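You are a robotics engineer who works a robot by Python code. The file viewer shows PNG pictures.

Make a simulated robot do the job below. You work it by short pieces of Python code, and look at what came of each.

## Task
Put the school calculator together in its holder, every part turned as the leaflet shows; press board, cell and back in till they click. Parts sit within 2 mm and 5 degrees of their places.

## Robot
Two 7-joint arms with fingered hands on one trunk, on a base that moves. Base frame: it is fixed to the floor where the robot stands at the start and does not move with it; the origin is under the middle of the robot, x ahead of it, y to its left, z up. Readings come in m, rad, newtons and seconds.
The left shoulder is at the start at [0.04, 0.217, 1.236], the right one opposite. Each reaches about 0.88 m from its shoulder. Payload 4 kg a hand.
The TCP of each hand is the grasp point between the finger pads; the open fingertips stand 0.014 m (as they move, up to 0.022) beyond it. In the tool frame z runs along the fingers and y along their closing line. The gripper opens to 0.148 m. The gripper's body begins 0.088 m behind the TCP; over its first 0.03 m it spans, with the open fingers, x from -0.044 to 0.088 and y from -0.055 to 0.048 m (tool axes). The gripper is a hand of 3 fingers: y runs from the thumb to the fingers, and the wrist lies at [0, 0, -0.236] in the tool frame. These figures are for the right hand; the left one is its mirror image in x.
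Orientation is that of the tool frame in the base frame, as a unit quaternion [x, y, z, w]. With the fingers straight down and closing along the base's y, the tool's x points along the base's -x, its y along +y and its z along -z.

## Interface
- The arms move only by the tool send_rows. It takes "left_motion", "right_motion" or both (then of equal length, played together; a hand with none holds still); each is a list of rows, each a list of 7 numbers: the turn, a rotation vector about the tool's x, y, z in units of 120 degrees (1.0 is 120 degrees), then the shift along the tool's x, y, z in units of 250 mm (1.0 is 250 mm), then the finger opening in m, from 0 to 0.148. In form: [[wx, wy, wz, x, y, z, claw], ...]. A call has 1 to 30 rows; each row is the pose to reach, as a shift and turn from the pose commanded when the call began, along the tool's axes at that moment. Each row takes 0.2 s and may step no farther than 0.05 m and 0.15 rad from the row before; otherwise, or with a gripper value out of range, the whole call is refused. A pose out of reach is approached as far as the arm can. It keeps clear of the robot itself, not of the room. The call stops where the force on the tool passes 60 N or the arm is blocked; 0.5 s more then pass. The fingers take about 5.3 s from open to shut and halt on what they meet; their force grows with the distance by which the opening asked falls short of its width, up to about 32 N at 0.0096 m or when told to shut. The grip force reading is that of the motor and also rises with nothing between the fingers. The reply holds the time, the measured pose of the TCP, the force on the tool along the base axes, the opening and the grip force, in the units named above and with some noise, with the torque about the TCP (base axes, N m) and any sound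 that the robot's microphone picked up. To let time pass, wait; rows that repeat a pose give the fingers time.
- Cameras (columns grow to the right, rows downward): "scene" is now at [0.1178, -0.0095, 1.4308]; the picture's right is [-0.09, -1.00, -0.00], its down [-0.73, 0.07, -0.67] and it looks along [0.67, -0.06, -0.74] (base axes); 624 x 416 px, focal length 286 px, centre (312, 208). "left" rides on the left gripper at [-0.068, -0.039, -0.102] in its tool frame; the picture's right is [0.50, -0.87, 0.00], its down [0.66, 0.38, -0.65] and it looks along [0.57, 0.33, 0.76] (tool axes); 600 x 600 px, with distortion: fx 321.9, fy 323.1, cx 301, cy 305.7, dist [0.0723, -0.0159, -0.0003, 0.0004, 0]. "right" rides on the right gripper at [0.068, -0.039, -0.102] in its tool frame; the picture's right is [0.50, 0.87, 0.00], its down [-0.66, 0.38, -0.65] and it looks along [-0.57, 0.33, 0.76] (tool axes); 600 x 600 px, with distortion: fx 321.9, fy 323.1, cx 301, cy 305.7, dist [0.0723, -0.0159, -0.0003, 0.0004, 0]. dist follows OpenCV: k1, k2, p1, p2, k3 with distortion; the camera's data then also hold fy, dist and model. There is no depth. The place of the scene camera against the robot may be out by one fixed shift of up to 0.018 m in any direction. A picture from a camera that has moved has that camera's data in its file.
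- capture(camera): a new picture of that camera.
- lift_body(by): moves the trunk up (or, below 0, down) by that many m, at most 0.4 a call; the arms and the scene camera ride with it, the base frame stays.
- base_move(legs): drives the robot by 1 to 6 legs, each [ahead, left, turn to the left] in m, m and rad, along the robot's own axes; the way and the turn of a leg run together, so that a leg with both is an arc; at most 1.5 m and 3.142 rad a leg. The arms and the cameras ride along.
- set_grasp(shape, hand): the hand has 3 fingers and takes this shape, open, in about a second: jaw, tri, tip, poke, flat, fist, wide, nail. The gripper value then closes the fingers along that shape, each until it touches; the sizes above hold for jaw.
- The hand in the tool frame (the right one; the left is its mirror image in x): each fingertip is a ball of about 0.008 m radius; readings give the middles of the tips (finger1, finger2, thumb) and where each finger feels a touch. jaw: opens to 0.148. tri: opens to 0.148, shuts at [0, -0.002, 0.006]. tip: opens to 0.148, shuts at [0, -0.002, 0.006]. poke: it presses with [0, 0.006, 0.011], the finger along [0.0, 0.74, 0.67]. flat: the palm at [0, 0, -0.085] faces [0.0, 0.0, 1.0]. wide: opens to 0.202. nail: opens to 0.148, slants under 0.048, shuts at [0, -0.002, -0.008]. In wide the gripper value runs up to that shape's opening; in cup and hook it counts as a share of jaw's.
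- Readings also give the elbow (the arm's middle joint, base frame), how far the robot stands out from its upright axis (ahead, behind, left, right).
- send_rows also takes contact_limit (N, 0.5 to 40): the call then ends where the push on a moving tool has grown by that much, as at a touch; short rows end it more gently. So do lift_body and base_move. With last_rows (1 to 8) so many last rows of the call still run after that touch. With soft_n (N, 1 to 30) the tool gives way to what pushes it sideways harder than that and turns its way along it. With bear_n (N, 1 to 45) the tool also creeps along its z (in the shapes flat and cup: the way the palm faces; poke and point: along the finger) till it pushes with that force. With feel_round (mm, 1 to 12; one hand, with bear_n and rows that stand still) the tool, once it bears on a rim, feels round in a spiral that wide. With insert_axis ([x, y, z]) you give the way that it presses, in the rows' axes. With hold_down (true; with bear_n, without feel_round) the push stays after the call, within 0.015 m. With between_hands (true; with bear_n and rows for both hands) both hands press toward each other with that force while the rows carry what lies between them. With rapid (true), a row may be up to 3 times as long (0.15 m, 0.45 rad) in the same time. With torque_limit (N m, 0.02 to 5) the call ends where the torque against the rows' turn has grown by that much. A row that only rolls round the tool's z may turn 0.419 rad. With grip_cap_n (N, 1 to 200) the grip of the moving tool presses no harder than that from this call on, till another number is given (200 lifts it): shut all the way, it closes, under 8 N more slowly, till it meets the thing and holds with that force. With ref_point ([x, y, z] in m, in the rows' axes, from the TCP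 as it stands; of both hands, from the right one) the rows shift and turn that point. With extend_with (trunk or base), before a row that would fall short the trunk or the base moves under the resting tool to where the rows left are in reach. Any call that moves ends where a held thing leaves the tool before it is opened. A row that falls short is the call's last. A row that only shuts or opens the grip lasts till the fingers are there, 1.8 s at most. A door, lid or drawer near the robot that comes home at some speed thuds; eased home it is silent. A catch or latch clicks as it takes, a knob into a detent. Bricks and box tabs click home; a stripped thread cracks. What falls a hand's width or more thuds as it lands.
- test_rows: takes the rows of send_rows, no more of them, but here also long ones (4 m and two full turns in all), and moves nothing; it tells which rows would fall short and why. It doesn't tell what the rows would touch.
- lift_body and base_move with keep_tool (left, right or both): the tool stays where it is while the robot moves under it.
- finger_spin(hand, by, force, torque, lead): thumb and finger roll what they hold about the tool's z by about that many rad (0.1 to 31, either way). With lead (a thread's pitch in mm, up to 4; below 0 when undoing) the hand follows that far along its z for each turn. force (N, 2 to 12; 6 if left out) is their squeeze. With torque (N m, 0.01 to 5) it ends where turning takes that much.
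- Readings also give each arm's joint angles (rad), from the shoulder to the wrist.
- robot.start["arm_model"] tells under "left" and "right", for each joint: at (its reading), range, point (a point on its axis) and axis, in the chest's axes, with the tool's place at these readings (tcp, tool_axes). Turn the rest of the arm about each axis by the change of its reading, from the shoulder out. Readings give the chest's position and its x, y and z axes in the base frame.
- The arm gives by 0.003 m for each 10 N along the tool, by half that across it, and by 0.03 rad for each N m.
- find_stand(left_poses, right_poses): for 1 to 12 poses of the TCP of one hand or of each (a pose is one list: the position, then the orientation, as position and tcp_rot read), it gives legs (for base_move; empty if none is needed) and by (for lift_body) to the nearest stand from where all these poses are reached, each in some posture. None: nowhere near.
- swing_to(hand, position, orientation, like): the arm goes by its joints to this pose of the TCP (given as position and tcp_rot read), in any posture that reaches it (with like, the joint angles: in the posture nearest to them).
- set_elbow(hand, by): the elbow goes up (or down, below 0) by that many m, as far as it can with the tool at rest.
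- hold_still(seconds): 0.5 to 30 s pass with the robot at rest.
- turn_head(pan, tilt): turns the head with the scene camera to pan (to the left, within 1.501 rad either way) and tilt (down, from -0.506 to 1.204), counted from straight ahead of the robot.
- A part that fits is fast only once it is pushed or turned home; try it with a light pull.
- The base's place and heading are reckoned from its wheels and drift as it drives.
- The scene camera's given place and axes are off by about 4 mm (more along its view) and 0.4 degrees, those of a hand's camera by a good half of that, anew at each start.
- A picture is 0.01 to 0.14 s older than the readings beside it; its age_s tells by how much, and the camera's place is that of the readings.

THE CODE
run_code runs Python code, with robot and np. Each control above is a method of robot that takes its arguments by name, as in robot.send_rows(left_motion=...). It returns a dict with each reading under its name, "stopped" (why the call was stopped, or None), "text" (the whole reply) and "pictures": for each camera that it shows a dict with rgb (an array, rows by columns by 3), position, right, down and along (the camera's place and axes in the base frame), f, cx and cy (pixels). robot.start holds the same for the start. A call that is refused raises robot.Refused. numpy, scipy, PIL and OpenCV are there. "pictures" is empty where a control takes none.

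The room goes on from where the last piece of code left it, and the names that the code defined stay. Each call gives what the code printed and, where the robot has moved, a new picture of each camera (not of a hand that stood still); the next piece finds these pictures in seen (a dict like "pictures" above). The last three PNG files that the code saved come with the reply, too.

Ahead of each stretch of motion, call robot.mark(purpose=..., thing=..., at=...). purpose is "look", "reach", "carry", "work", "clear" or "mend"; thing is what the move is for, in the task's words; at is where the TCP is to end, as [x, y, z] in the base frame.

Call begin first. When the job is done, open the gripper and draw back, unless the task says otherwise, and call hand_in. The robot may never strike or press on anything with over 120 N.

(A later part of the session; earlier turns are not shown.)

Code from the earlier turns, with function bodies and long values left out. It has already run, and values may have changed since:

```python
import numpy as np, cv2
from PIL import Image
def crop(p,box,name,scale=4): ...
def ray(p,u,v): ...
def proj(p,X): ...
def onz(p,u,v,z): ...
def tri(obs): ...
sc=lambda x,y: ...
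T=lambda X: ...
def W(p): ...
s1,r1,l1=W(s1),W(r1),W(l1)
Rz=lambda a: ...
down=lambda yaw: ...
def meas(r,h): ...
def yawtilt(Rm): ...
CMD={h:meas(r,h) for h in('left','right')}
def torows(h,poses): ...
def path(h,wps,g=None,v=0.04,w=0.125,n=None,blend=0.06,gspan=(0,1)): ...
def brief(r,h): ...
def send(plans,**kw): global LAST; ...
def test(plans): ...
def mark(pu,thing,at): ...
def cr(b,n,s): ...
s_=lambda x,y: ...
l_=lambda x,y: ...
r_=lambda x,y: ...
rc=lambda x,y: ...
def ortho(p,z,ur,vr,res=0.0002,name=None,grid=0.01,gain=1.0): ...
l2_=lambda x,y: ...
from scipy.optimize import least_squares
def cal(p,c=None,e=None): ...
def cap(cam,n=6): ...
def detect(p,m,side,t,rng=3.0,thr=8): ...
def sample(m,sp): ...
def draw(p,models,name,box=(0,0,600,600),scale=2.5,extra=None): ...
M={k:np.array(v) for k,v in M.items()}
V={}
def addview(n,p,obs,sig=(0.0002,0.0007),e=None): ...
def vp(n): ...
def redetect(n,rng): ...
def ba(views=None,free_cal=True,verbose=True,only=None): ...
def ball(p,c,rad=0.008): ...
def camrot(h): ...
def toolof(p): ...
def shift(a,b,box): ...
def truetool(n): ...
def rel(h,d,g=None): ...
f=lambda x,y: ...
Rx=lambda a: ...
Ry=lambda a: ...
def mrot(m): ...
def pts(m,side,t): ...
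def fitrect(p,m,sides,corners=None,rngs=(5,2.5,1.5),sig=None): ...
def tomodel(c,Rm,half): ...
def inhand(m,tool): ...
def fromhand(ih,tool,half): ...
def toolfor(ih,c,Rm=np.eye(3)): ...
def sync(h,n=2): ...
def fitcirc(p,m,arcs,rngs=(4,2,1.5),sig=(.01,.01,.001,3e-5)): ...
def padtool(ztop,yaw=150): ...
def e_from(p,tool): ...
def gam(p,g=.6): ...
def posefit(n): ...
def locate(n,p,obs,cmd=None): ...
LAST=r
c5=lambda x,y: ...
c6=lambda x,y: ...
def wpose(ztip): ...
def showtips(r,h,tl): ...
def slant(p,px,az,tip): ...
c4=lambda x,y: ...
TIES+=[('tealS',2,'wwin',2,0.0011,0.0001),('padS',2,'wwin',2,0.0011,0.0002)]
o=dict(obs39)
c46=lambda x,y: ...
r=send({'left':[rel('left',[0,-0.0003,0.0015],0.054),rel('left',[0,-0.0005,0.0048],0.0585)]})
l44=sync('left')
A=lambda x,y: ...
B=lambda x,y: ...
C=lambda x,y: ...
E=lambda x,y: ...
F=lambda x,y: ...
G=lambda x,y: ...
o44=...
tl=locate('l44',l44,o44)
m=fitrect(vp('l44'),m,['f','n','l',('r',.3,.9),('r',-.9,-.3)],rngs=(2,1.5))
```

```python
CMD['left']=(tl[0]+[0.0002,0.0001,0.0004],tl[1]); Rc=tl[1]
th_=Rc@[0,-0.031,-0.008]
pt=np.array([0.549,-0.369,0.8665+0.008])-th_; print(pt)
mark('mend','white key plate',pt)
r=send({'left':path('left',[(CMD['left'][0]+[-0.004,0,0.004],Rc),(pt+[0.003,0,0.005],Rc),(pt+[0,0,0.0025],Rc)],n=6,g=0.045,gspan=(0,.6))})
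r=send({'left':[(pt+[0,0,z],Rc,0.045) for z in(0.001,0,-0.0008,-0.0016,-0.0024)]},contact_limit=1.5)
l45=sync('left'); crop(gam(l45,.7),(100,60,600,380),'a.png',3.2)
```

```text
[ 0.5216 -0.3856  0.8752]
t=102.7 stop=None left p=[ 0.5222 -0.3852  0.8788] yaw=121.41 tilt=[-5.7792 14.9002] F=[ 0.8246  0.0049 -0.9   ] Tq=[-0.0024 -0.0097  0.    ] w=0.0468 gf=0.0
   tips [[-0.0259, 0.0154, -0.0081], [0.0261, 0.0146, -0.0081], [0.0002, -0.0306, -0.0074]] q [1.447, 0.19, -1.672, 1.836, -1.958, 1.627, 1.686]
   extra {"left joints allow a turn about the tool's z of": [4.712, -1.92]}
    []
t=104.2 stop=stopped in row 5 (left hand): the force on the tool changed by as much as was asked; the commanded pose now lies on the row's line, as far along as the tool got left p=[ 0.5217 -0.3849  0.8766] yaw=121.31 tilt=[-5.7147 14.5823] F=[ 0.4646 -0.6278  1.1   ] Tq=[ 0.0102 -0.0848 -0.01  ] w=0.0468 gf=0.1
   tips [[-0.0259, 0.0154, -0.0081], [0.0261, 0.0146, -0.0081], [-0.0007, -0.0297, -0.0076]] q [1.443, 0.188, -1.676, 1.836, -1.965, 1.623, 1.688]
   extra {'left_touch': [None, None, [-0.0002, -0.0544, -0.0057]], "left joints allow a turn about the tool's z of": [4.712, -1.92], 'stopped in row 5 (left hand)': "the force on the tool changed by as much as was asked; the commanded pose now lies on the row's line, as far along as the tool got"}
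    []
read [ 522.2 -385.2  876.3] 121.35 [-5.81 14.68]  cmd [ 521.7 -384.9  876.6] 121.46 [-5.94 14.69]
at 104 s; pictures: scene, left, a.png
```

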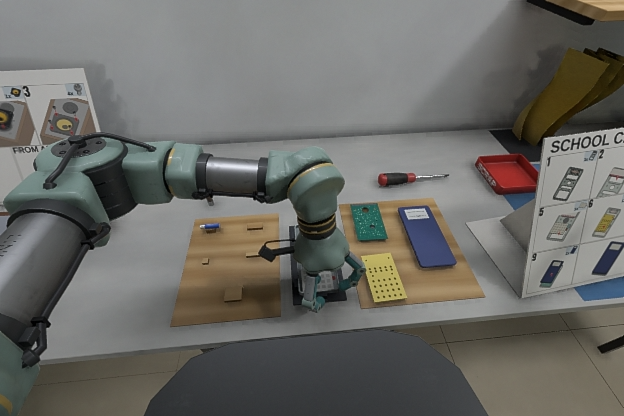

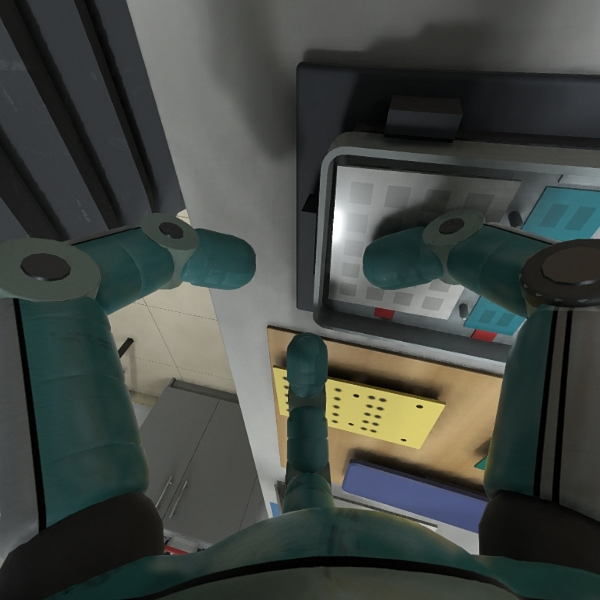

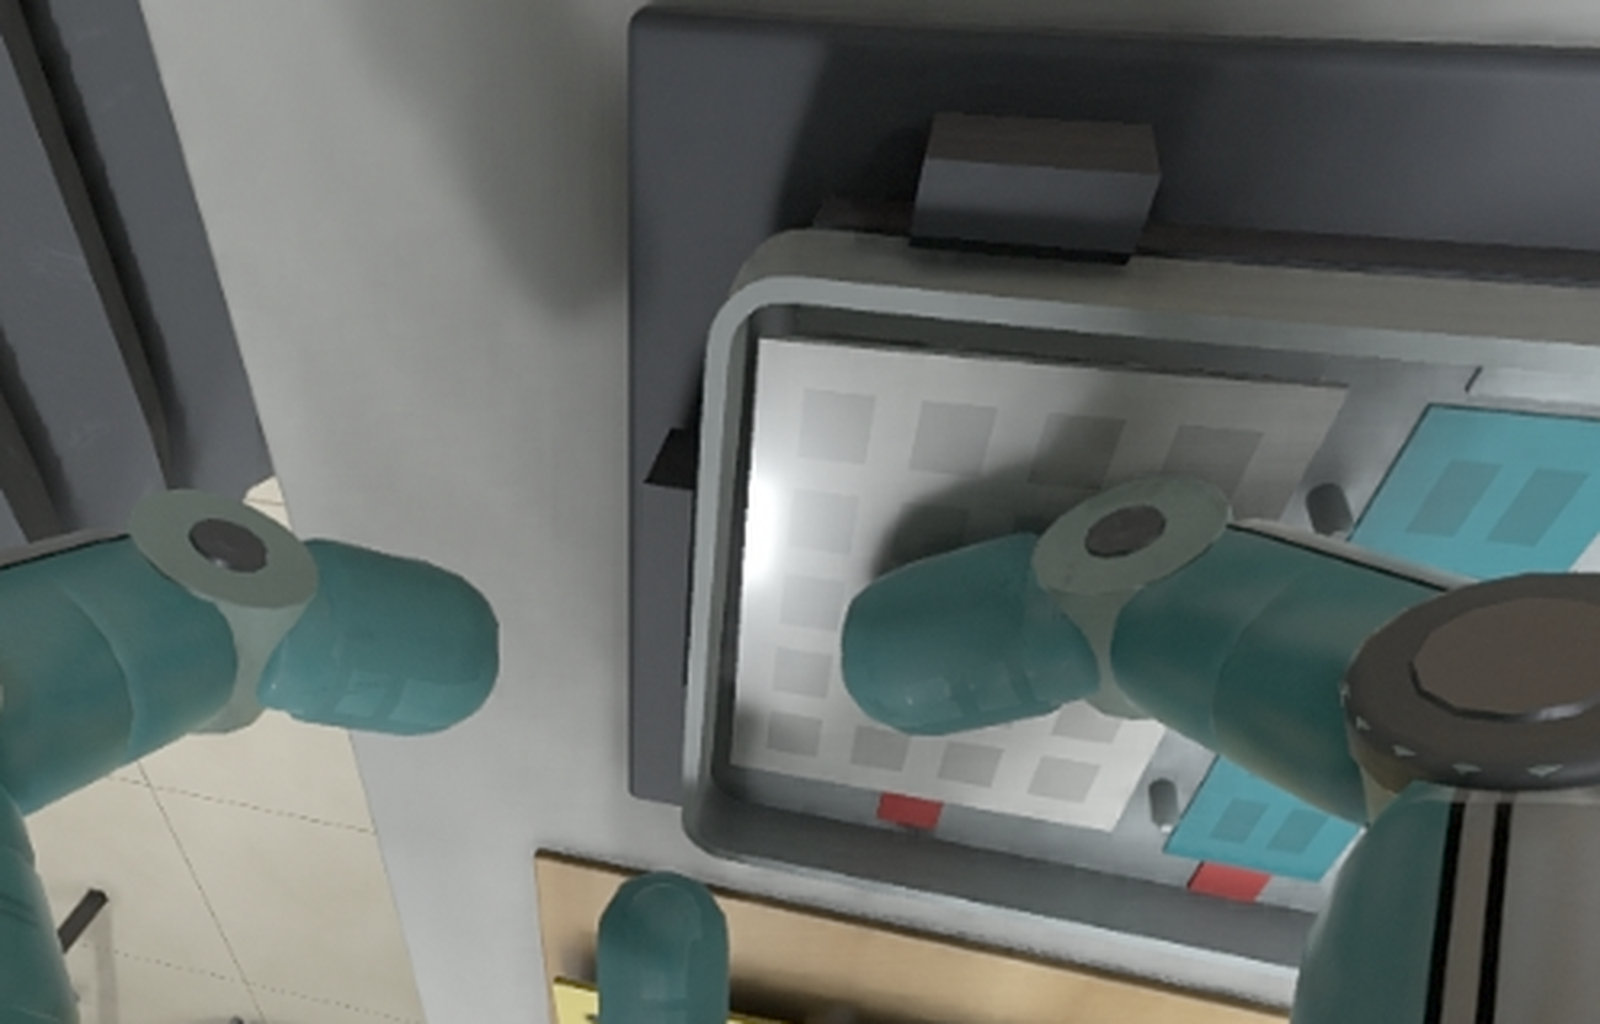

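```python
CMD['left']=(np.array([0.5218,-0.3853,0.8763]),Rc)
R2=Ry(-9)@Rc; th2=R2@[0,-0.0305,-0.008]
def tp(u,v,z): return (np.array([u,v,z+0.008])-th2,R2,0.045)
pp=path('left',[tp(0.549,-0.369,0.8668)[:2]],n=3)
r=send({'left':pp+[tp(0.549,-0.369,0.8657),tp(0.549,-0.3702,0.8654),tp(0.549,-0.3714,0.8652),tp(0.549,-0.3725,0.8650)]},contact_limit=5)
l46=sync('left')
o46={'tealS':[('r',-.9,-.5),('r',.65,.9),('f',.6,.9),('f',-.9,-.6)],'rimi':[('r',-.85,-.1),('l',-.88,-.4),('n',-.75,.75)],'hold':[('n',.35,.9),('n',-.9,-.4)],'Rmat':[('n',.6,.95),('n',-.9,-.1)]}
tl=locate('l46',l46,o46); showtips(r,'left',tl)
m=fitrect(vp('l46'),m,[('f',.6,.9),('f',-.9,-.5),'n','l',('r',.3,.9),('r',-.9,-.3)],rngs=(4,2,1.5))
for s in 'fn': print(pts(m,s,np.array([-1.,1]))*1000)
draw(gam(vp('l46'),.7),[m,M['rimi'],M['tealS']],'a.png',(270,100,600,370),4.6)
```

```text
t=106.3 stop=None left p=[ 0.5231 -0.3884  0.8716] yaw=120.53 tilt=[-5.6474  5.477 ] F=[-0.5617  0.6515  3.1   ] Tq=[ 0.0417 -0.0822  0.    ] w=0.0437 gf=0.0
   tips [[-0.0275, 0.0157, -0.0081], [0.0261, 0.0146, -0.0081], [-0.0007, -0.0297, -0.0076]] q [1.464, 0.171, -1.716, 1.951, -2.135, 1.599, 1.848]
   extra {'left_touch': [None, None, [-0.0042, -0.0327, -0.001]], "left joints allow a turn about the tool's z of": [4.887, -1.745]}
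    []
read [ 522.4 -388.8  870.9] 120.5 [-5.62  5.46]  cmd [ 522.3 -388.8  869.3] 120.99 [-5.89  5.73]
l46 inliers 96 / 154 [ 0.2 -0.7 -1.7  1.3  0.4 -2.7]
true tool [ 522.7 -387.   871.4] 120.62 [-5.54  5.54]
[ 496.0578 -370.5053  880.5248] None
[ 524.3892 -415.9883  882.1946] None
[ 548.483  -370.7353  874.9395] [ 0.1373  3.8786 -7.0532]
fit [ 553.6 -368.9  867.7] yaw 1.13 tilt [3.28 0.04] half [25.14 30.13] sd [0.07 0.12 0.18] [0.12 0.17 0.26] med 0.08 out 0 / 81
[[ 579.358  -398.493   865.9397]
 [ 578.1655 -338.3384  869.3914]]
[[ 529.0798 -399.4883  865.9153]
 [ 527.8872 -339.3337  869.367 ]]
at 106 s; pictures: scene, left, a.png
```

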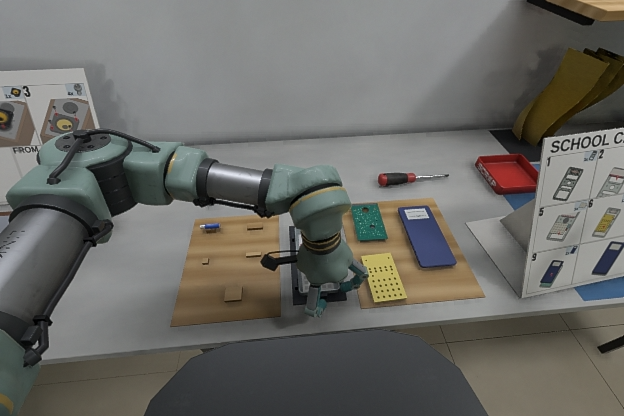

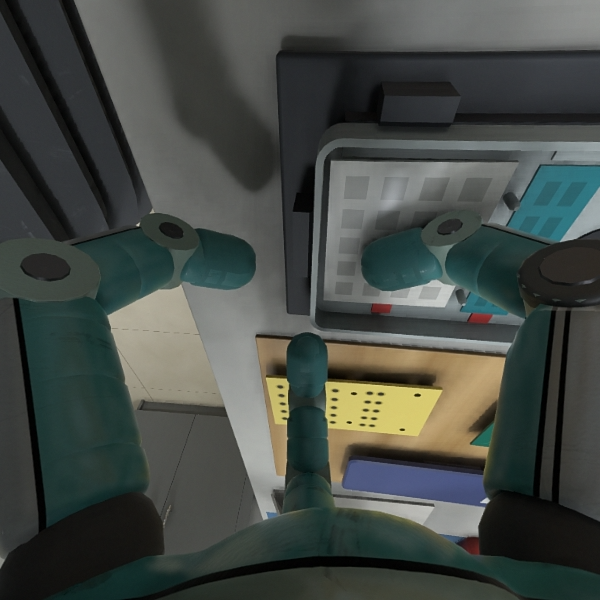

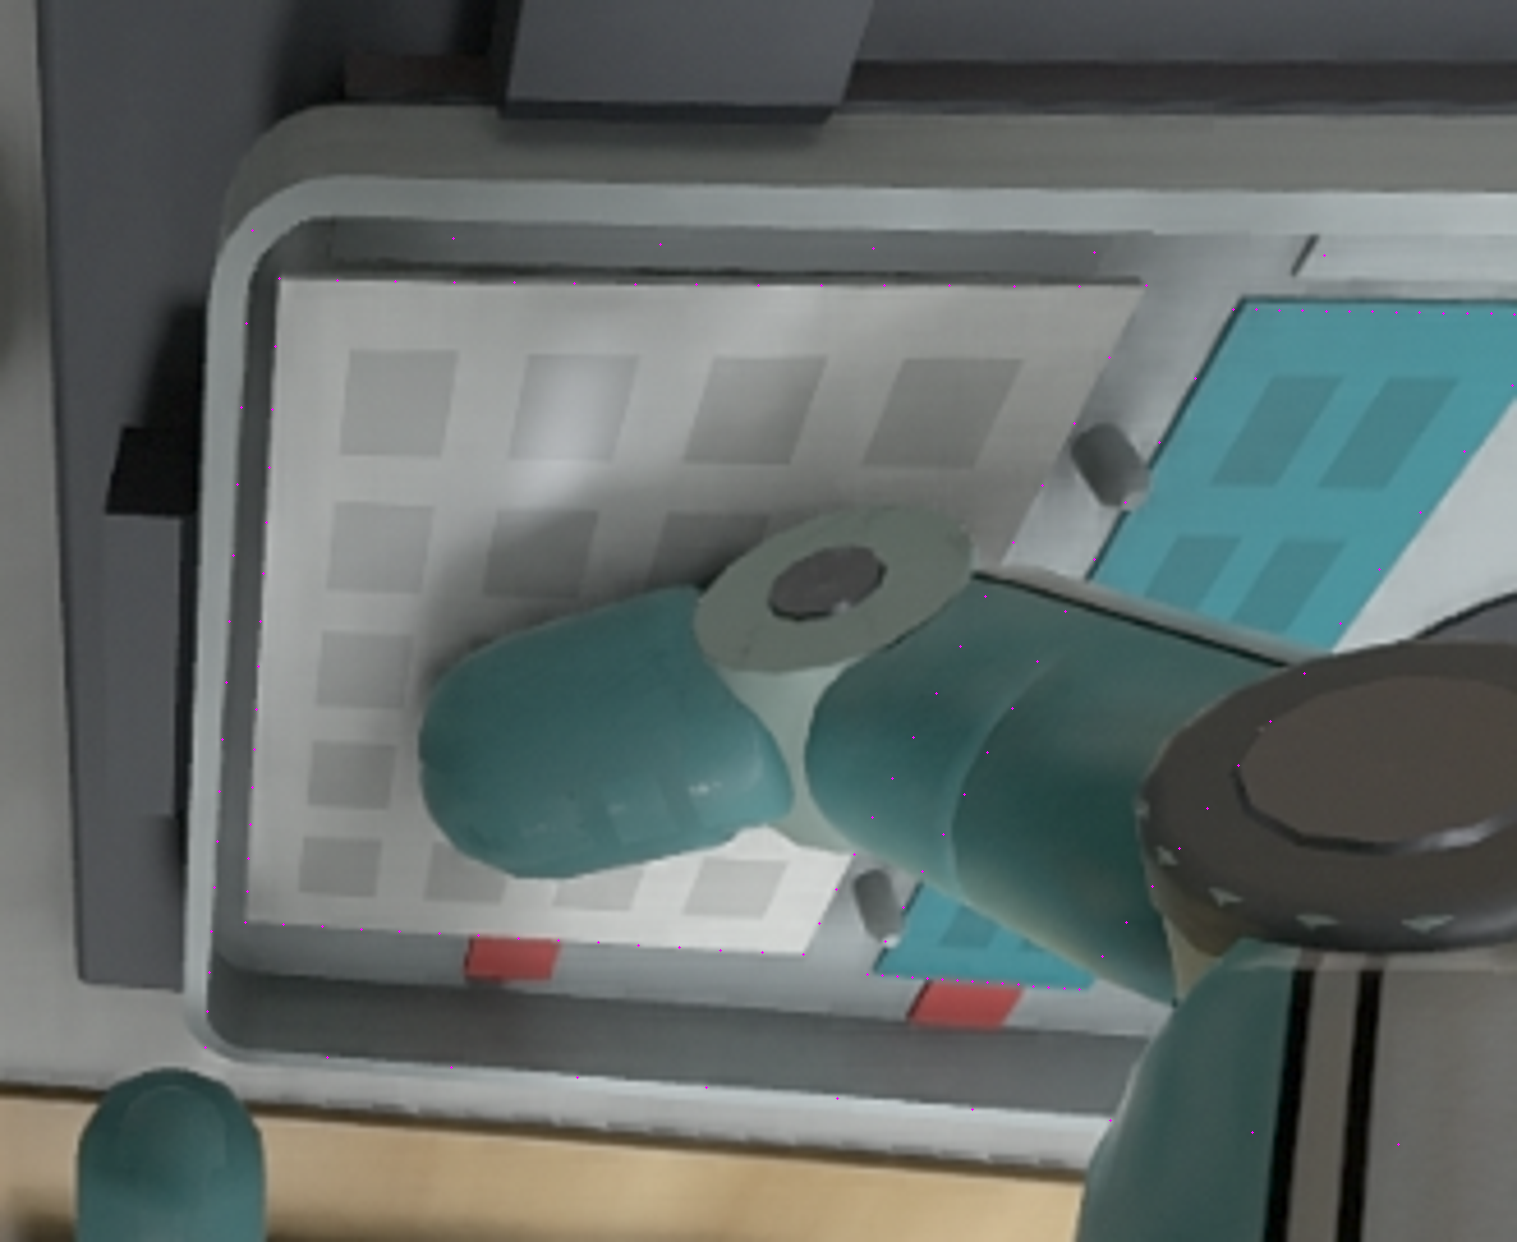

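```python
import inspect
p=cap('left',6); l47=p
Image.fromarray(p['rgb']).resize((1200,1200),Image.LANCZOS).save('a.png')
print(M['whiteS'],M['wwin'],M['white'])
print(LAST['text'])
```

```text
[ 0.5538 -0.3707  0.865  -0.0146  0.0251  0.0301] [ 0.554  -0.3717  0.8639  0.0004  0.0229  0.0279] [ 0.5479 -0.2183  0.8653 -0.117   0.0251  0.0301]
t: 106.3
left_position: [0.6002, -0.2535, 0.8716]
left_tcp_rot: [0.919, -0.388, -0.009, 0.068]
left_ft_force: [-0.7, 0.5, 3.1]
left_ft_torque: [0.06, -0.07, 0.0]
left_width: 0.0437
left_grip_force: 0.0
left_shape: nail
left_fingertips: [[-0.0275, 0.0157, -0.0081], [0.0261, 0.0146, -0.0081], [-0.0007, -0.0297, -0.0076]]
left_touch: [-, -, [-0.0042, -0.0327, -0.001]]
left_joint angles: [1.464, 0.171, -1.716, 1.951, -2.135, 1.599, 1.848]
left_elbow: [0.5798, 0.0515, 1.1392]
right_position: [0.6542, -0.8046, 1.08]
right_tcp_rot: [0.161, 0.941, 0.103, 0.28]
right_ft_force: [0.4, -0.6, 0.2]
right_ft_torque: [-0.01, 0.01, 0.0]
right_width: 0.1478
right_grip_force: 0.0
right_shape: jaw
right_fingertips: [[0.0711, 0.0416, 0.0058], [-0.0706, 0.0403, 0.0066], [-0.0002, -0.082, 0.0064]]
right_joint angles: [1.11, 2.224, -1.124, 2.032, -1.517, 1.058, 1.696]
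right_elbow: [0.2409, -0.8262, 1.2878]
left joints allow a turn about the tool's z of: [4.887, -1.745]
trunk travel left (down, up): [-0.355, 0.151]
robot x, y, heading: [0.2479, -0.2814, 0.237]
stands out: [0.469, 0.276, 0.31, 0.681]
chest position: [0.251, -0.2875, 1.1841]
chest axes: [[0.9724, 0.2333, -0.0024], [-0.2333, 0.9724, 0.0022], [0.0028, -0.0016, 1.0]]
head pan, tilt: [-0.093, 0.826]
at 106 s; pictures: a.png
```

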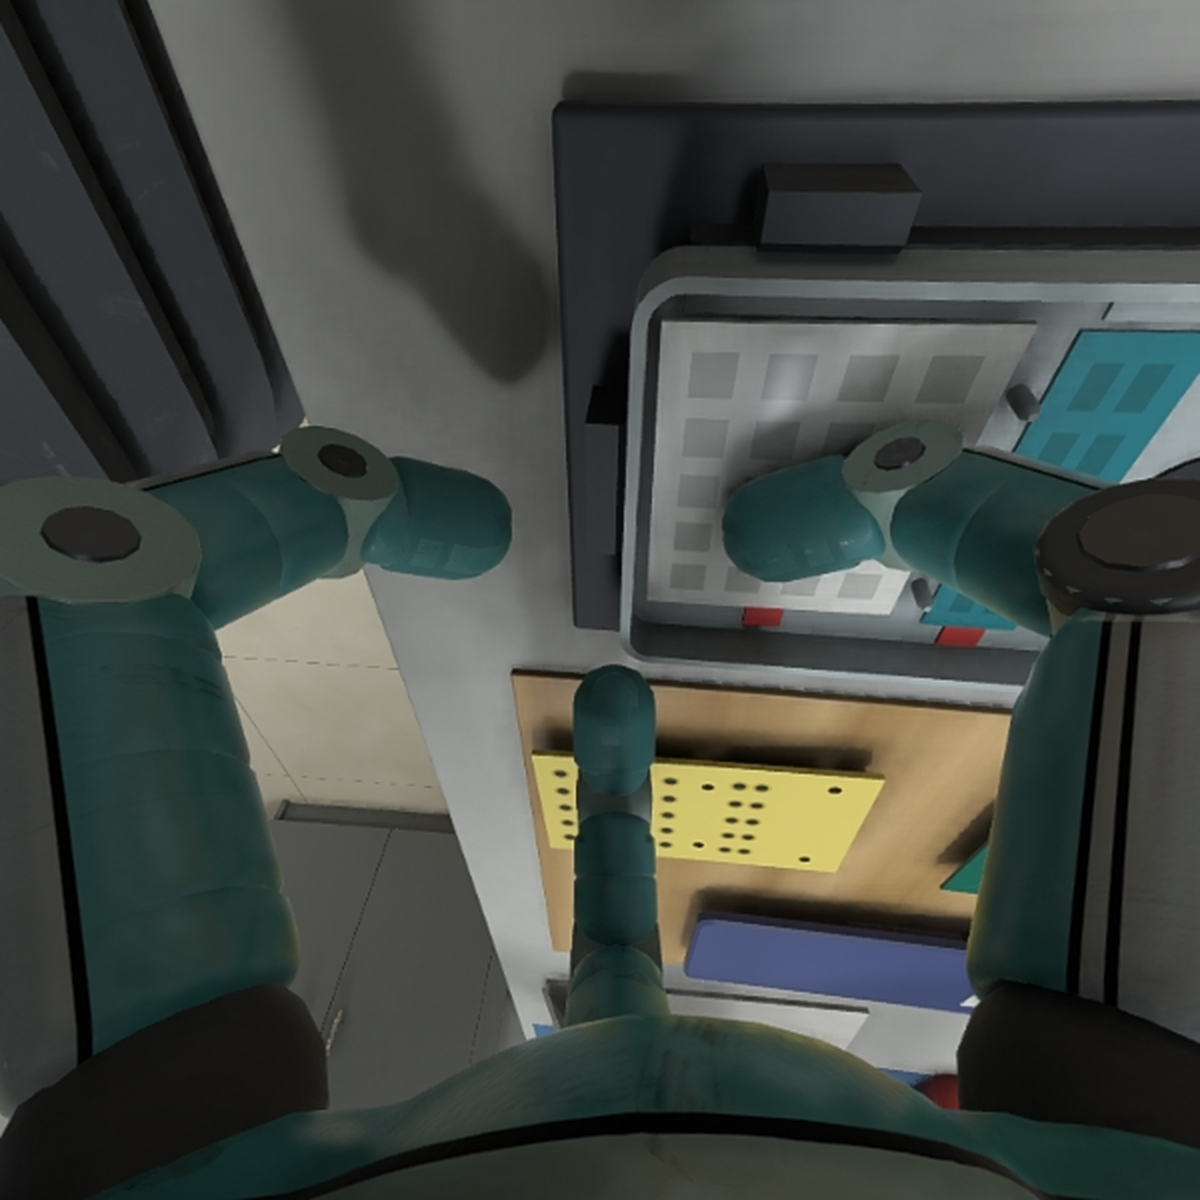

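```python
o47={'tealS':[('r',-0.9,-0.5),('l',-0.9,0.2),('n',0.3,0.9)],'rimi':[('r',-0.85,-0.1),('l',-0.88,-0.2),('n',-0.75,0.75)],'hold':[('n',0.35,0.9),('n',-0.9,-0.4),('l',-0.95,-0.3)],'Rmat':[('n',0.6,0.95),('l',-0.95,-0.2)]}
tl=locate('l47',p,o47); print(np.round(tl[0]*1000,1),yawtilt(tl[1]))
q=vp('l47')
m=fitrect(q,m,[('l',-.95,.95),('n',-.95,.95),('r',-.95,-.4),('r',.3,.95),('f',0.3,.95)])
draw(q,[M['tealS'],M['rimi'],M['hold'],M['Rmat'],m],'a.png',box=(240,30,600,400),scale=3.5)
```

```text
l47 inliers 62 / 154 [ 0.2 -0.1 -0.9  0.6  0.9 -2.3]
true tool [ 522.7 -388.   871.3] 120.63 [-5.58  5.5 ]
[ 522.7 -388.   871.3] (np.float64(120.62803212615462), array([-5.5788,  5.5046]))
fit [ 553.6 -369.9  867.6] yaw 1.14 tilt [ 3.26 -0.02] half [25.14 30.13] sd [0.07 0.12 0.19] [0.18 0.17 0.32] med 0.07 out 0 / 67
at 106 s; pictures: a.png
```

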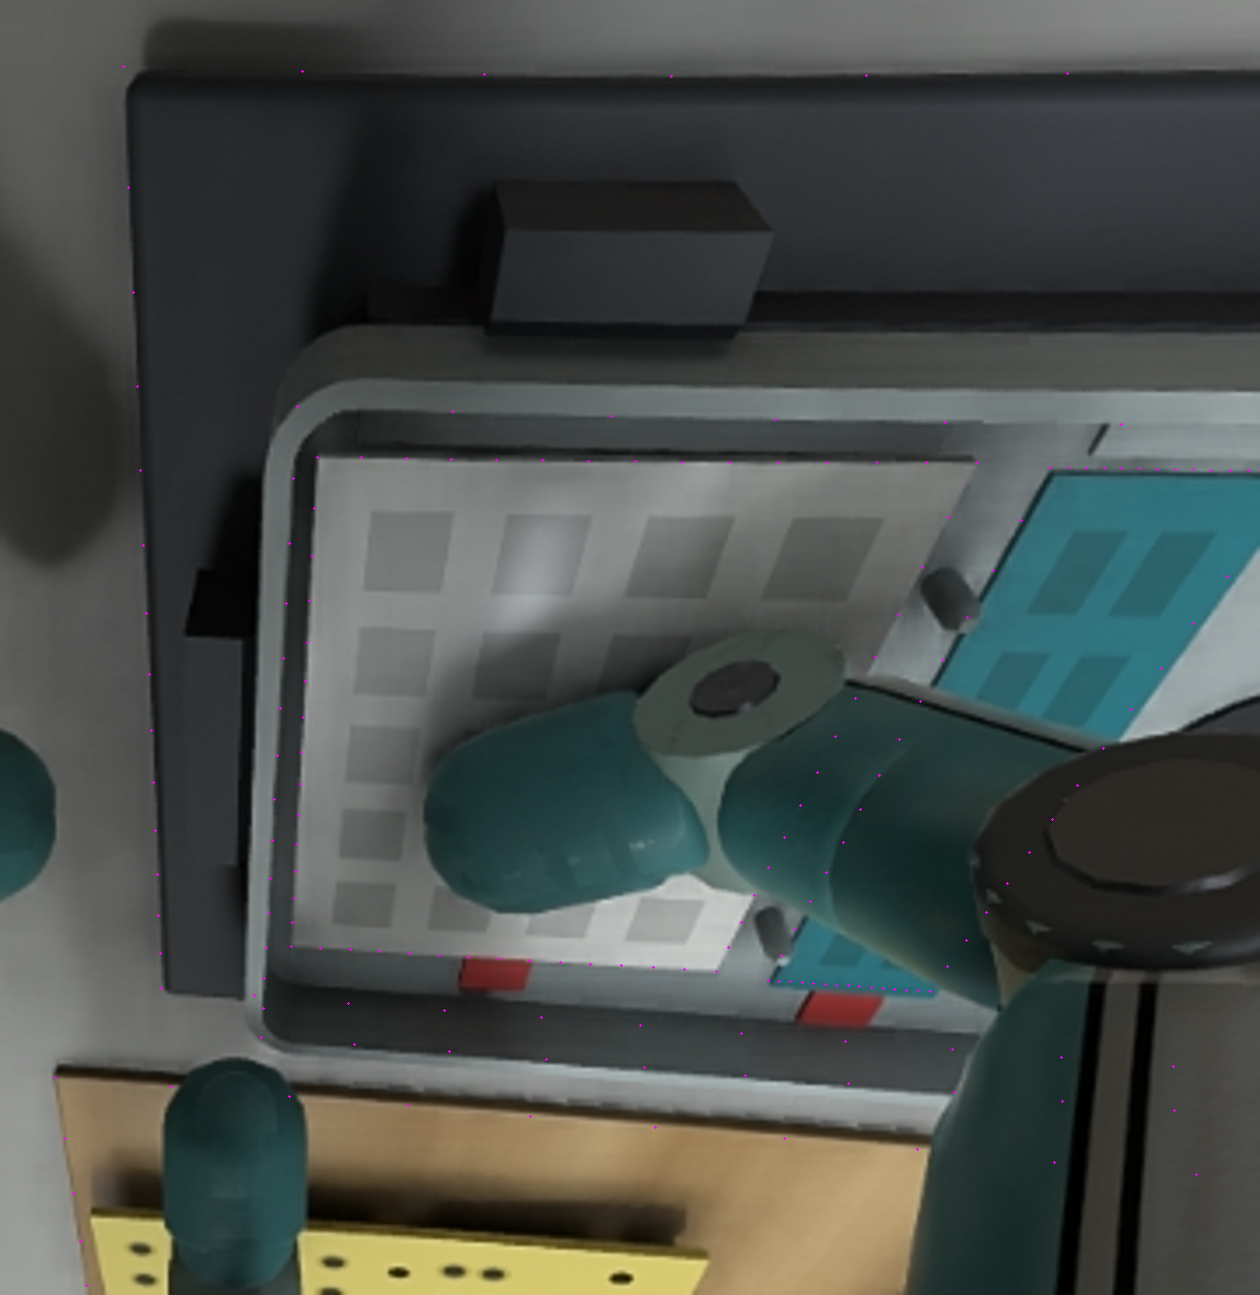

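```python
def locate2(n,p,obs,N=25,s=0.0012,sig=(0.002,0.004)):
    best=None; rs=np.random.RandomState(1)
    inits=[np.zeros(6),e_from(p,CMD[p['cam']])]+[np.r_[rs.randn(3)*s,rs.randn(3)*0.002] for i in range(N)]
    for e in inits:
        addview(n,p,obs,sig=sig,e=e.copy())
        for rng in(3,2,1.2): redetect(n,rng); k=posefit(n)
        if best is None or k>best[0]: best=(k,V[n])
    V[n]=best[1]; tot=sum(len(sample(M[k],sp)[1]) for k in obs for sp in obs[k])
    print(n,'inliers',best[0],'/',tot,np.round(V[n]['e']*1000,1))
    return truetool(n)
o47={'tealS':[('r',-0.9,0.5),('l',-0.9,0.2),('n',0.1,0.9)],'rimi':[('r',-0.85,-0.1),('l',-0.88,-0.2),('n',-0.75,0.75)],'hold':[('n',0.35,0.9),('n',-0.9,-0.4)],'Rmat':[('n',0.6,0.95),('l',-0.95,-0.2)]}
tl=locate2('l47',p,o47); 
q=vp('l47')
m=fitrect(q,m,[('l',-.95,.95),('n',-.95,.95),('r',-.95,-.4),('r',.3,.95),('f',0.3,.95)])
draw(q,[M['tealS'],M['rimi'],M['hold'],M['Rmat'],m,[0.554,-0.3717,0.865,0,0.0251,0.0301]],'a.png',box=(240,30,600,400),scale=3.5)
```

```text
l47 inliers 76 / 140 [ 0.2  0.6 -0.6  8.5  0.9 -3.2]
true tool [ 522.7 -388.   871. ] 120.64 [-5.13  5.55]
fit [ 553.6 -369.9  867.4] yaw 1.13 tilt [3.71 0.03] half [25.14 30.13] sd [0.07 0.12 0.19] [0.18 0.17 0.32] med 0.07 out 0 / 67
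at 106 s; pictures: a.png
```

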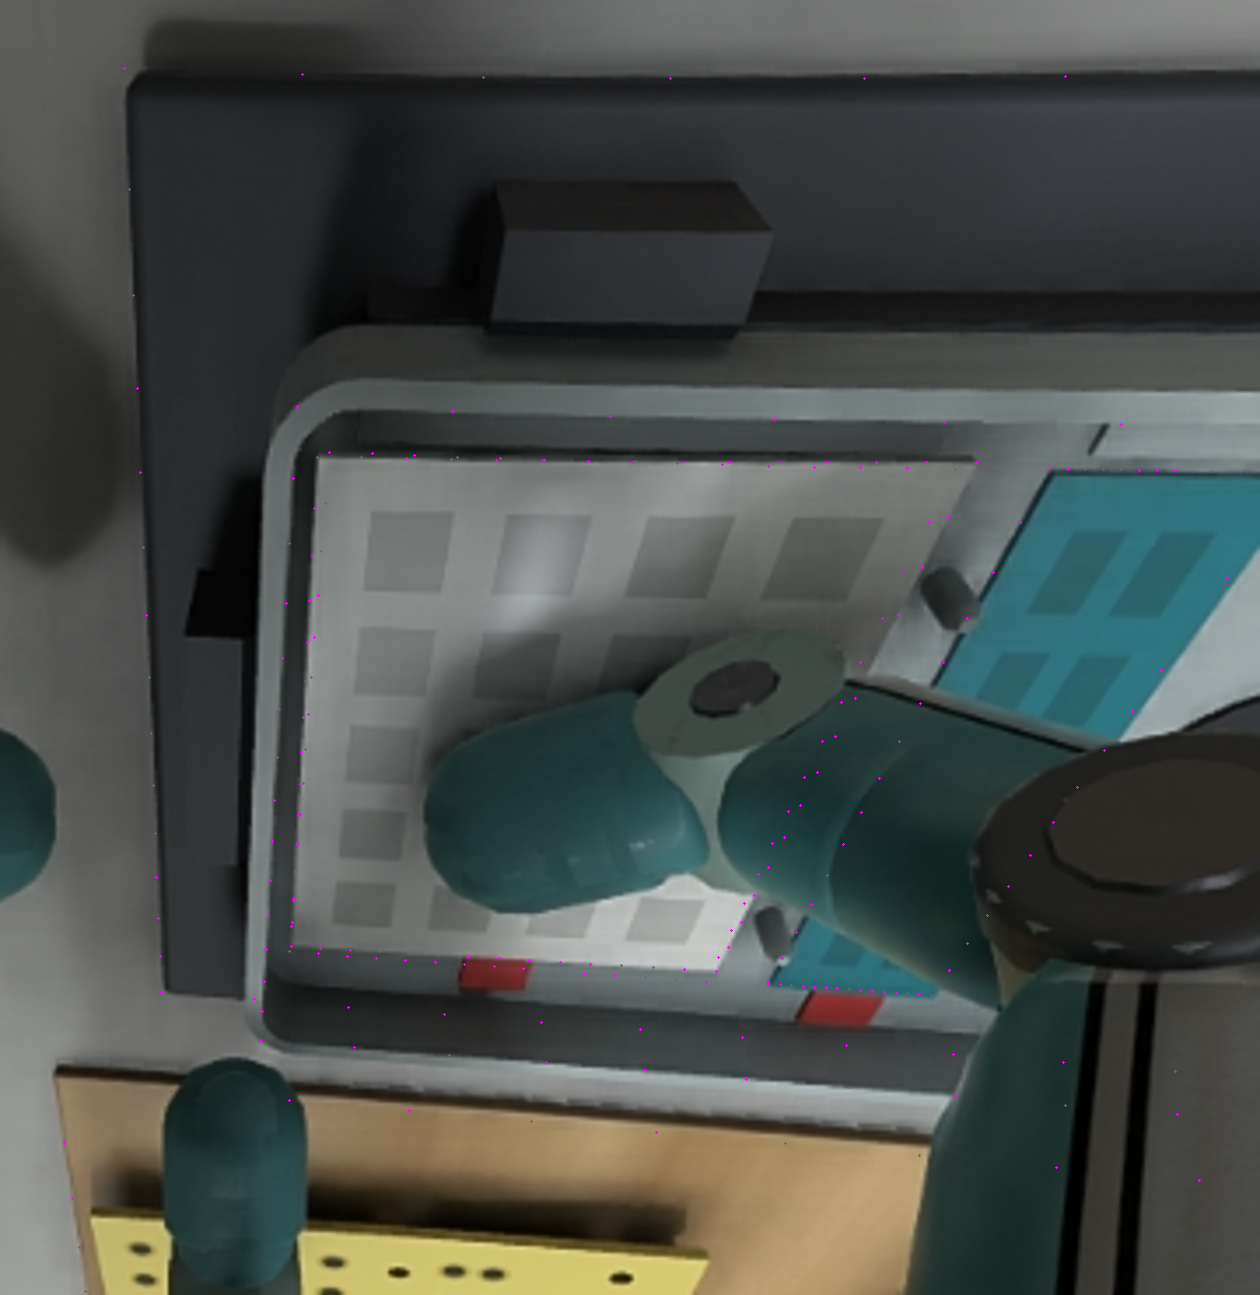

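```python
print('thumb ball', np.round((tl[0]+tl[1]@np.array([-0.0007,-0.0297,-0.0076]))*1000,1), 'th2',th2)
CMD['left']=(tl[0]+np.array([0,0,-0.0008]),R2)
mark('work','white key plate',tp(0.5555,-0.3725,0.865)[0])
rows=[tp(0.5495,-0.3712,0.8690),tp(0.5555,-0.3685,0.8690),tp(0.5555,-0.3685,0.8662),tp(0.5555,-0.3695,0.8660),tp(0.5555,-0.3705,0.8658),tp(0.5555,-0.3715,0.8656),tp(0.5555,-0.3722,0.8654)]
r=send({'left':rows})
p=cap('left',4); l48=p
tl=locate2('l48',p,o47); q=vp('l48')
m=fitrect(q,m,[('l',-.95,.95),('n',-.95,.95),('r',-.95,-.2),('r',.6,.95),('f',0.4,.95)])
draw(q,[M['tealS'],M['rimi'],M['hold'],M['Rmat'],m],'a.png',box=(240,30,600,400),scale=3.5)
```

```text
thumb ball [ 548.5 -371.7  874.7] th2 [0.0267 0.0163 0.0037]
t=108.1 stop=None left p=[ 0.5284 -0.3886  0.8692] yaw=120.53 tilt=[-5.6474  5.477 ] F=[0.6964 1.1684 4.6   ] Tq=[ 0.0879 -0.1038  0.02  ] w=0.0437 gf=0.0
   tips [[-0.0275, 0.0157, -0.0081], [0.0261, 0.0146, -0.0081], [-0.0004, -0.0291, -0.0091]] q [1.466, 0.171, -1.716, 1.929, -2.126, 1.595, 1.824]
   extra {'left_touch': [None, None, [-0.0037, -0.0321, -0.0027]], "left joints allow a turn about the tool's z of": [4.887, -1.745]}
    []
l48 inliers 79 / 140 [-0.2 -1.   1.8  0.2  1.4  0. ]
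true tool [ 528.3 -389.2  867.4] 120.63 [-5.54  5.45]
fit [ 553.1 -368.2  869.6] yaw 0.86 tilt [7.15 0.3 ] half [25.14 30.13] sd [0.06 0.15 0.23] [0.18 0.19 0.28] med 0.07 out 0 / 59
at 108 s; pictures: scene, left, a.png
```

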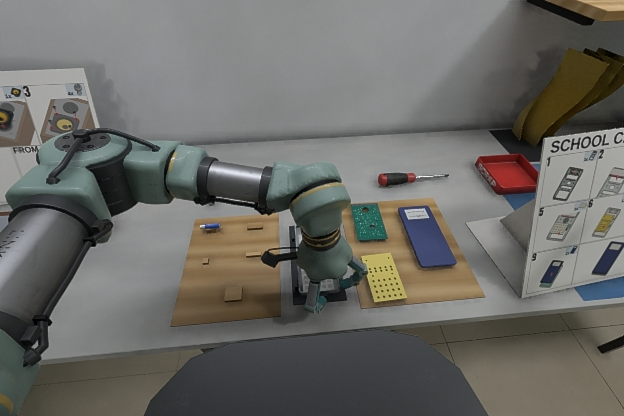

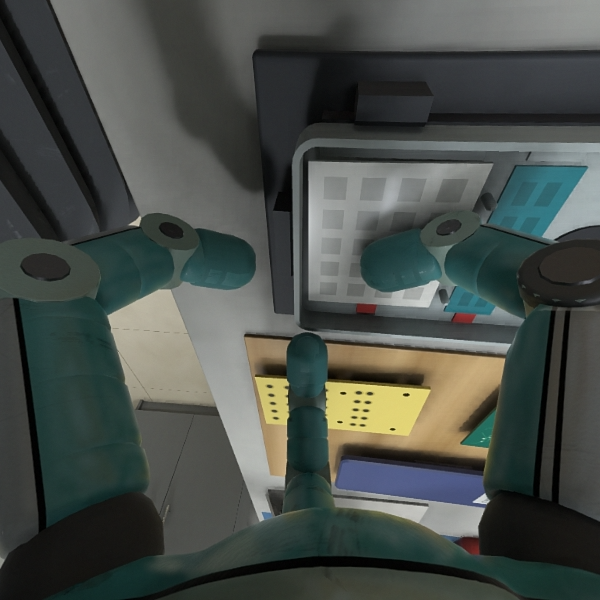

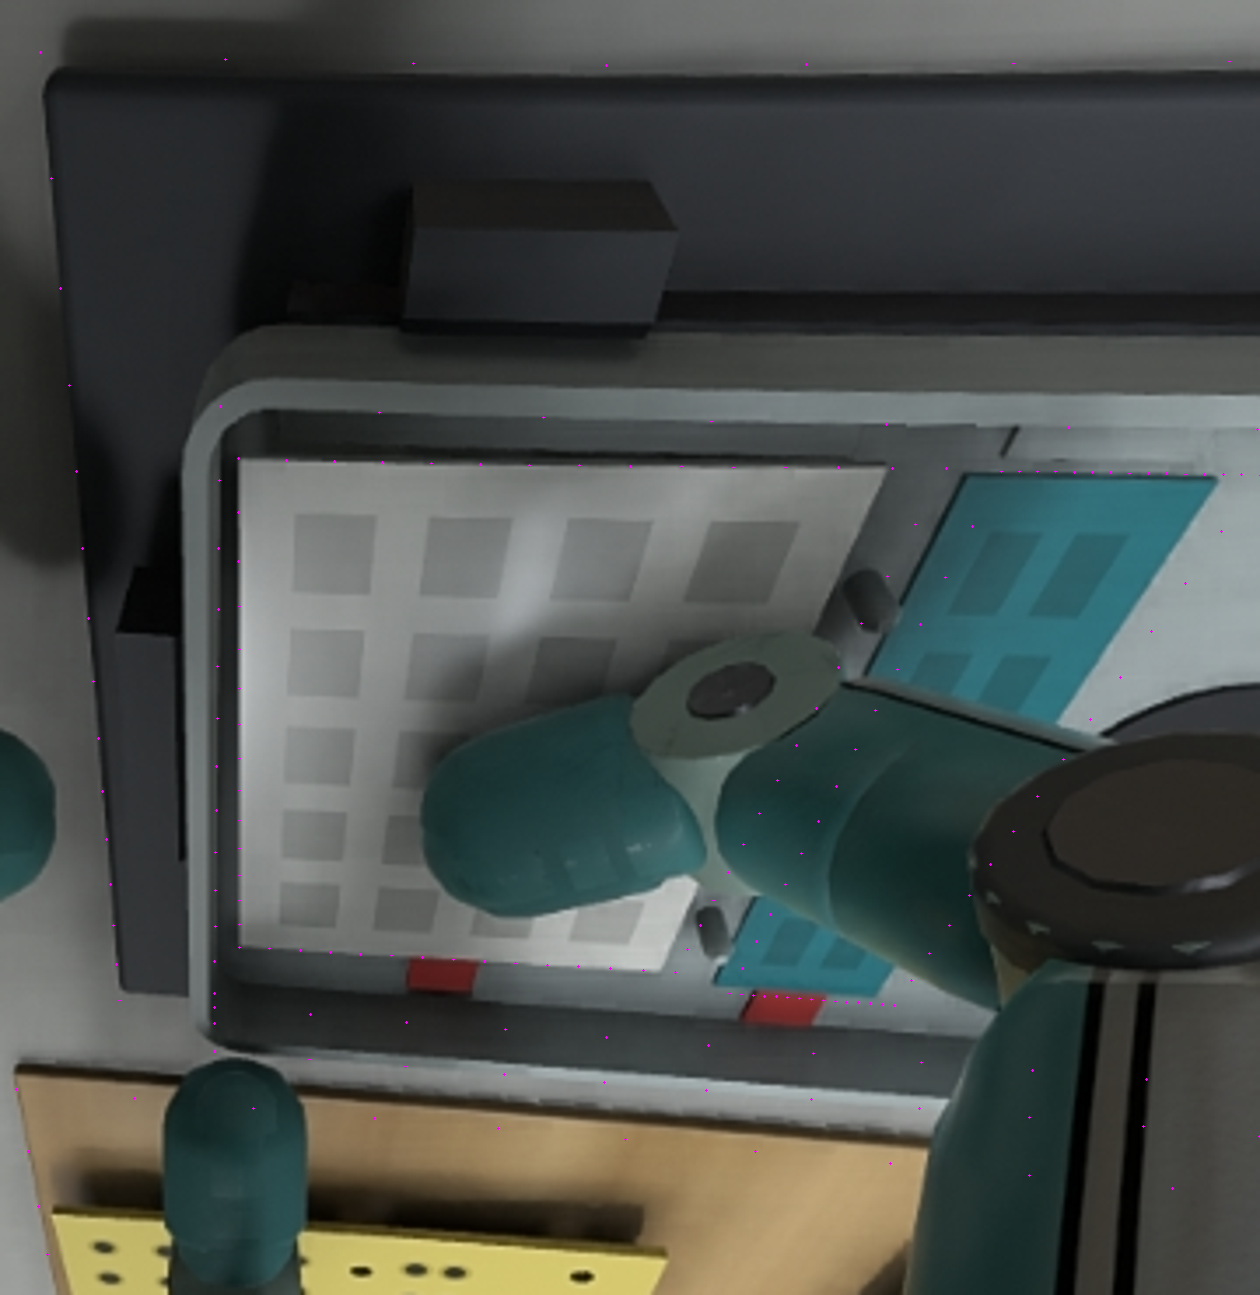

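```python
def cornerpt(m,k): return pts(m,k[0],np.array([1. if k[1]=='l' else -1.]))[0]
def locate3(n,p,obs,cs,sig=(0.003,0.004)):
    def f(e): 
        q=cal(p,e=e); return np.r_[np.concatenate([proj(q,cornerpt(M[k],c)[None])[0]-np.array(x) for k,c,x in cs])/0.7,e/np.repeat(sig,3)]
    s=least_squares(f,np.zeros(6),x_scale=1e-3); print('corner res',np.round(s.fun[:-6]*.7,1))
    addview(n,p,obs,sig=sig,e=s.x)
    for rng in(2,1.5,1.2): redetect(n,rng); k=posefit(n)
    tot=sum(len(sample(M[k],sp)[1]) for k in obs for sp in obs[k])
    print(n,'inliers',k,'/',tot,np.round(V[n]['e']*1000,1))
    return truetool(n)
px=lambda x,y,box=(240,30),s=3.5:((x+.5)/s+box[0]-.5,(y+.5)/s+box[1]-.5)
o48={'tealS':[('r',-0.9,0.9),('l',-0.9,0.9),('n',0.1,0.9),('f',0.1,0.9)],'rimi':[('r',-0.85,0.1),('l',-0.88,0.0),('n',-0.75,0.75)],'hold':[('n',0.35,0.9),('n',-0.9,-0.4)],'Rmat':[('n',0.6,0.95),('l',-0.95,-0.2)]}
tl=locate3('l48',l48,o48,[('tealS','nl',px(963,477)),('tealS','fl',px(1216,479)),('tealS','nr',px(715,984)),('tealS','fr',px(875,995)),('Rmat','nl',px(16,1074))])
q=vp('l48')
m=fitrect(q,m,[('l',-.95,.95),('n',-.95,.95),('r',-.95,-.2),('r',.6,.95),('f',0.4,.95)],corners=dict(nl=px(240,459),fl=px(887,465),nr=px(240,946),fr=px(660,971)))
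draw(q,[M['tealS'],M['rimi'],M['hold'],M['Rmat'],m],'a.png',box=(240,30,600,400),scale=3.5)
tl7=locate3('l47',l47,o47,[('tealS','nl',px(1052,474)),('tealS','nr',px(772,982)),('tealS','fr',px(933,994)),('Rmat','nl',px(56,1074))])
m7=fitrect(vp('l47'),m,[('l',-.95,.95),('n',-.95,.95),('r',-.95,-.4),('r',.3,.95),('f',0.3,.95)],corners=dict(nl=px(319,458),fl=px(974,462),nr=px(293,945),fr=px(715,971)))
print(M['tealS'])
```

```text
corner res [  19.3   24.6  -85.2  120.3   29.7 -103.1  -28.7  -18.6   66.2    7.3]
l48 inliers 60 / 154 [ 0.4  1.2 -2.4  0.7  2.8 -3.1]
true tool [ 529.5 -387.7  871.9] 120.81 [-5.51  5.5 ]
fit [ 553.9 -369.7  868.7] yaw 1.29 tilt [3.38 0.  ] half [25.14 30.13] sd [0.07 0.12 0.18] [0.18 0.17 0.31] med 0.06 out 0 / 67
corner res [  0.3  60.9  25.9 -81.1 -58.2  12.3  29.7  17.7]
l47 inliers 19 / 140 [ 3.9 -6.7 -4.3  1.5  1.5 -0.2]
true tool [ 526.3 -380.9  868.4] 120.57 [-5.53  5.4 ]
fit [ 557.2 -362.8  864.8] yaw 1.08 tilt [ 3.3  -0.13] half [25.14 30.13] sd [0.07 0.12 0.19] [0.18 0.17 0.32] med 0.07 out 0 / 67
[ 0.5951 -0.3714  0.8649 -1.5712  0.03    0.009 ]
at 108 s; pictures: a.png
```

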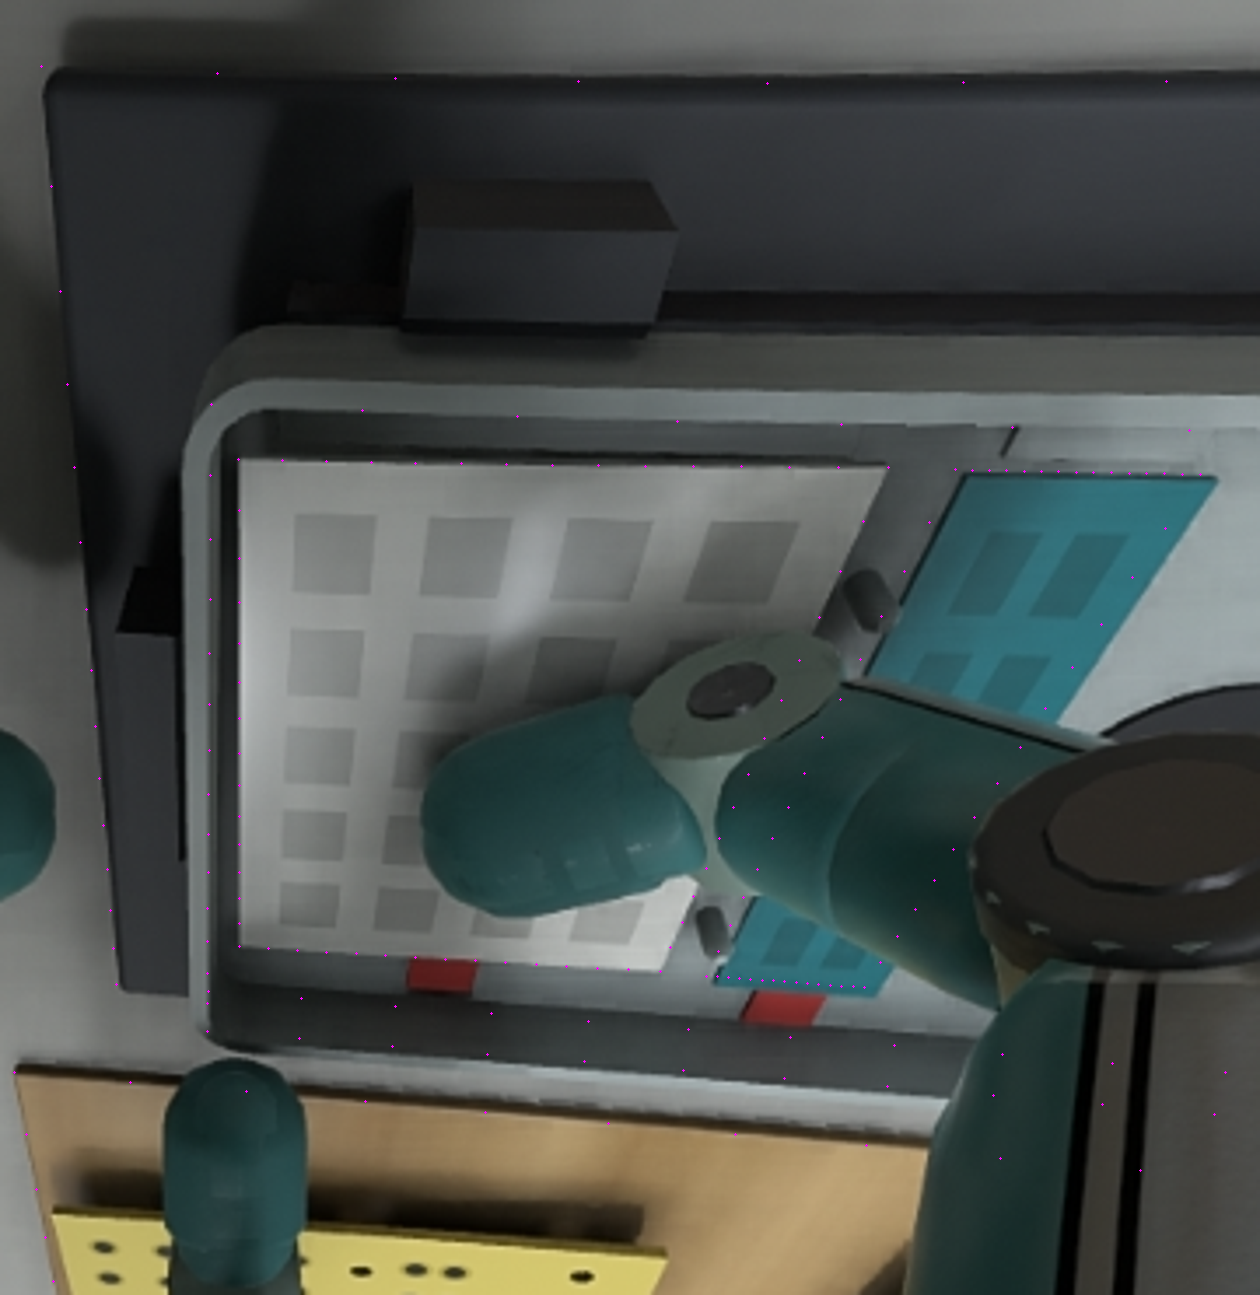

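```python
M['teal2']=np.array([0.5951,-0.3714,0.8649,0.0,0.009,0.03]); M['teal2'][:3]=M['tealS'][:3]; M['teal2'][3]=M['tealS'][3]+np.pi/2; M['teal2'][4:6]=M['tealS'][[5,4]]
o48={'teal2':[('r',-0.9,0.9),('l',-0.9,0.9),('n',0.1,0.9),('f',0.1,0.9)],'rimi':[('r',-0.85,0.1),('l',-0.88,0.0),('n',-0.75,0.75)],'hold':[('n',0.35,0.9),('n',-0.9,-0.4)],'Rmat':[('n',0.6,0.95),('l',-0.95,-0.2)]}
o47['teal2']=o47.pop('tealS')
tl=locate3('l48',l48,o48,[('teal2','nl',px(963,477)),('teal2','fl',px(1216,479)),('teal2','nr',px(715,984)),('teal2','fr',px(875,995)),('Rmat','nl',px(16,1074))])
q=vp('l48')
m=fitrect(q,m,[('l',-.95,.95),('n',-.95,.95),('r',-.95,-.2),('r',.6,.95),('f',0.4,.95)],corners=dict(nl=px(240,459),fl=px(887,465),nr=px(240,946),fr=px(660,971)))
draw(q,[M['tealS'],M['rimi'],M['hold'],M['Rmat'],m],'a.png',box=(240,30,600,400),scale=3.5)
tl7=locate3('l47',l47,o47,[('teal2','nl',px(1052,474)),('teal2','nr',px(772,982)),('teal2','fr',px(933,994)),('Rmat','nl',px(56,1074))])
m7=fitrect(vp('l47'),m,[('l',-.95,.95),('n',-.95,.95),('r',-.95,-.4),('r',.3,.95),('f',0.3,.95)],corners=dict(nl=px(319,458),fl=px(974,462),nr=px(293,945),fr=px(715,971)))
```

```text
corner res [ 0.8 -0.5 -0.2  0.2 -0.6 -0.3 -0.5 -0.1  0.5  1. ]
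l48 inliers 82 / 154 [ 0.9  0.8 -0.8  3.8 -1.9 -5.4]
true tool [ 529.2 -388.3  870.2] 120.71 [-5.34  5.79]
fit [ 553.7 -370.4  866.9] yaw 1.17 tilt [3.54 0.28] half [25.14 30.13] sd [0.07 0.12 0.18] [0.18 0.17 0.31] med 0.06 out 0 / 67
corner res [ 0.4 -0.3 -0.7 -0.  -0.4 -0.1  0.7  0.8]
l47 inliers 83 / 140 [ 0.4  0.8 -0.7 10.2 -0.4 -4.3]
true tool [ 522.8 -387.9  871. ] 120.63 [-5.03  5.65]
fit [ 553.6 -369.8  867.4] yaw 1.11 tilt [3.8  0.12] half [25.14 30.13] sd [0.07 0.12 0.19] [0.18 0.17 0.32] med 0.07 out 0 / 67
at 108 s; pictures: a.png
```

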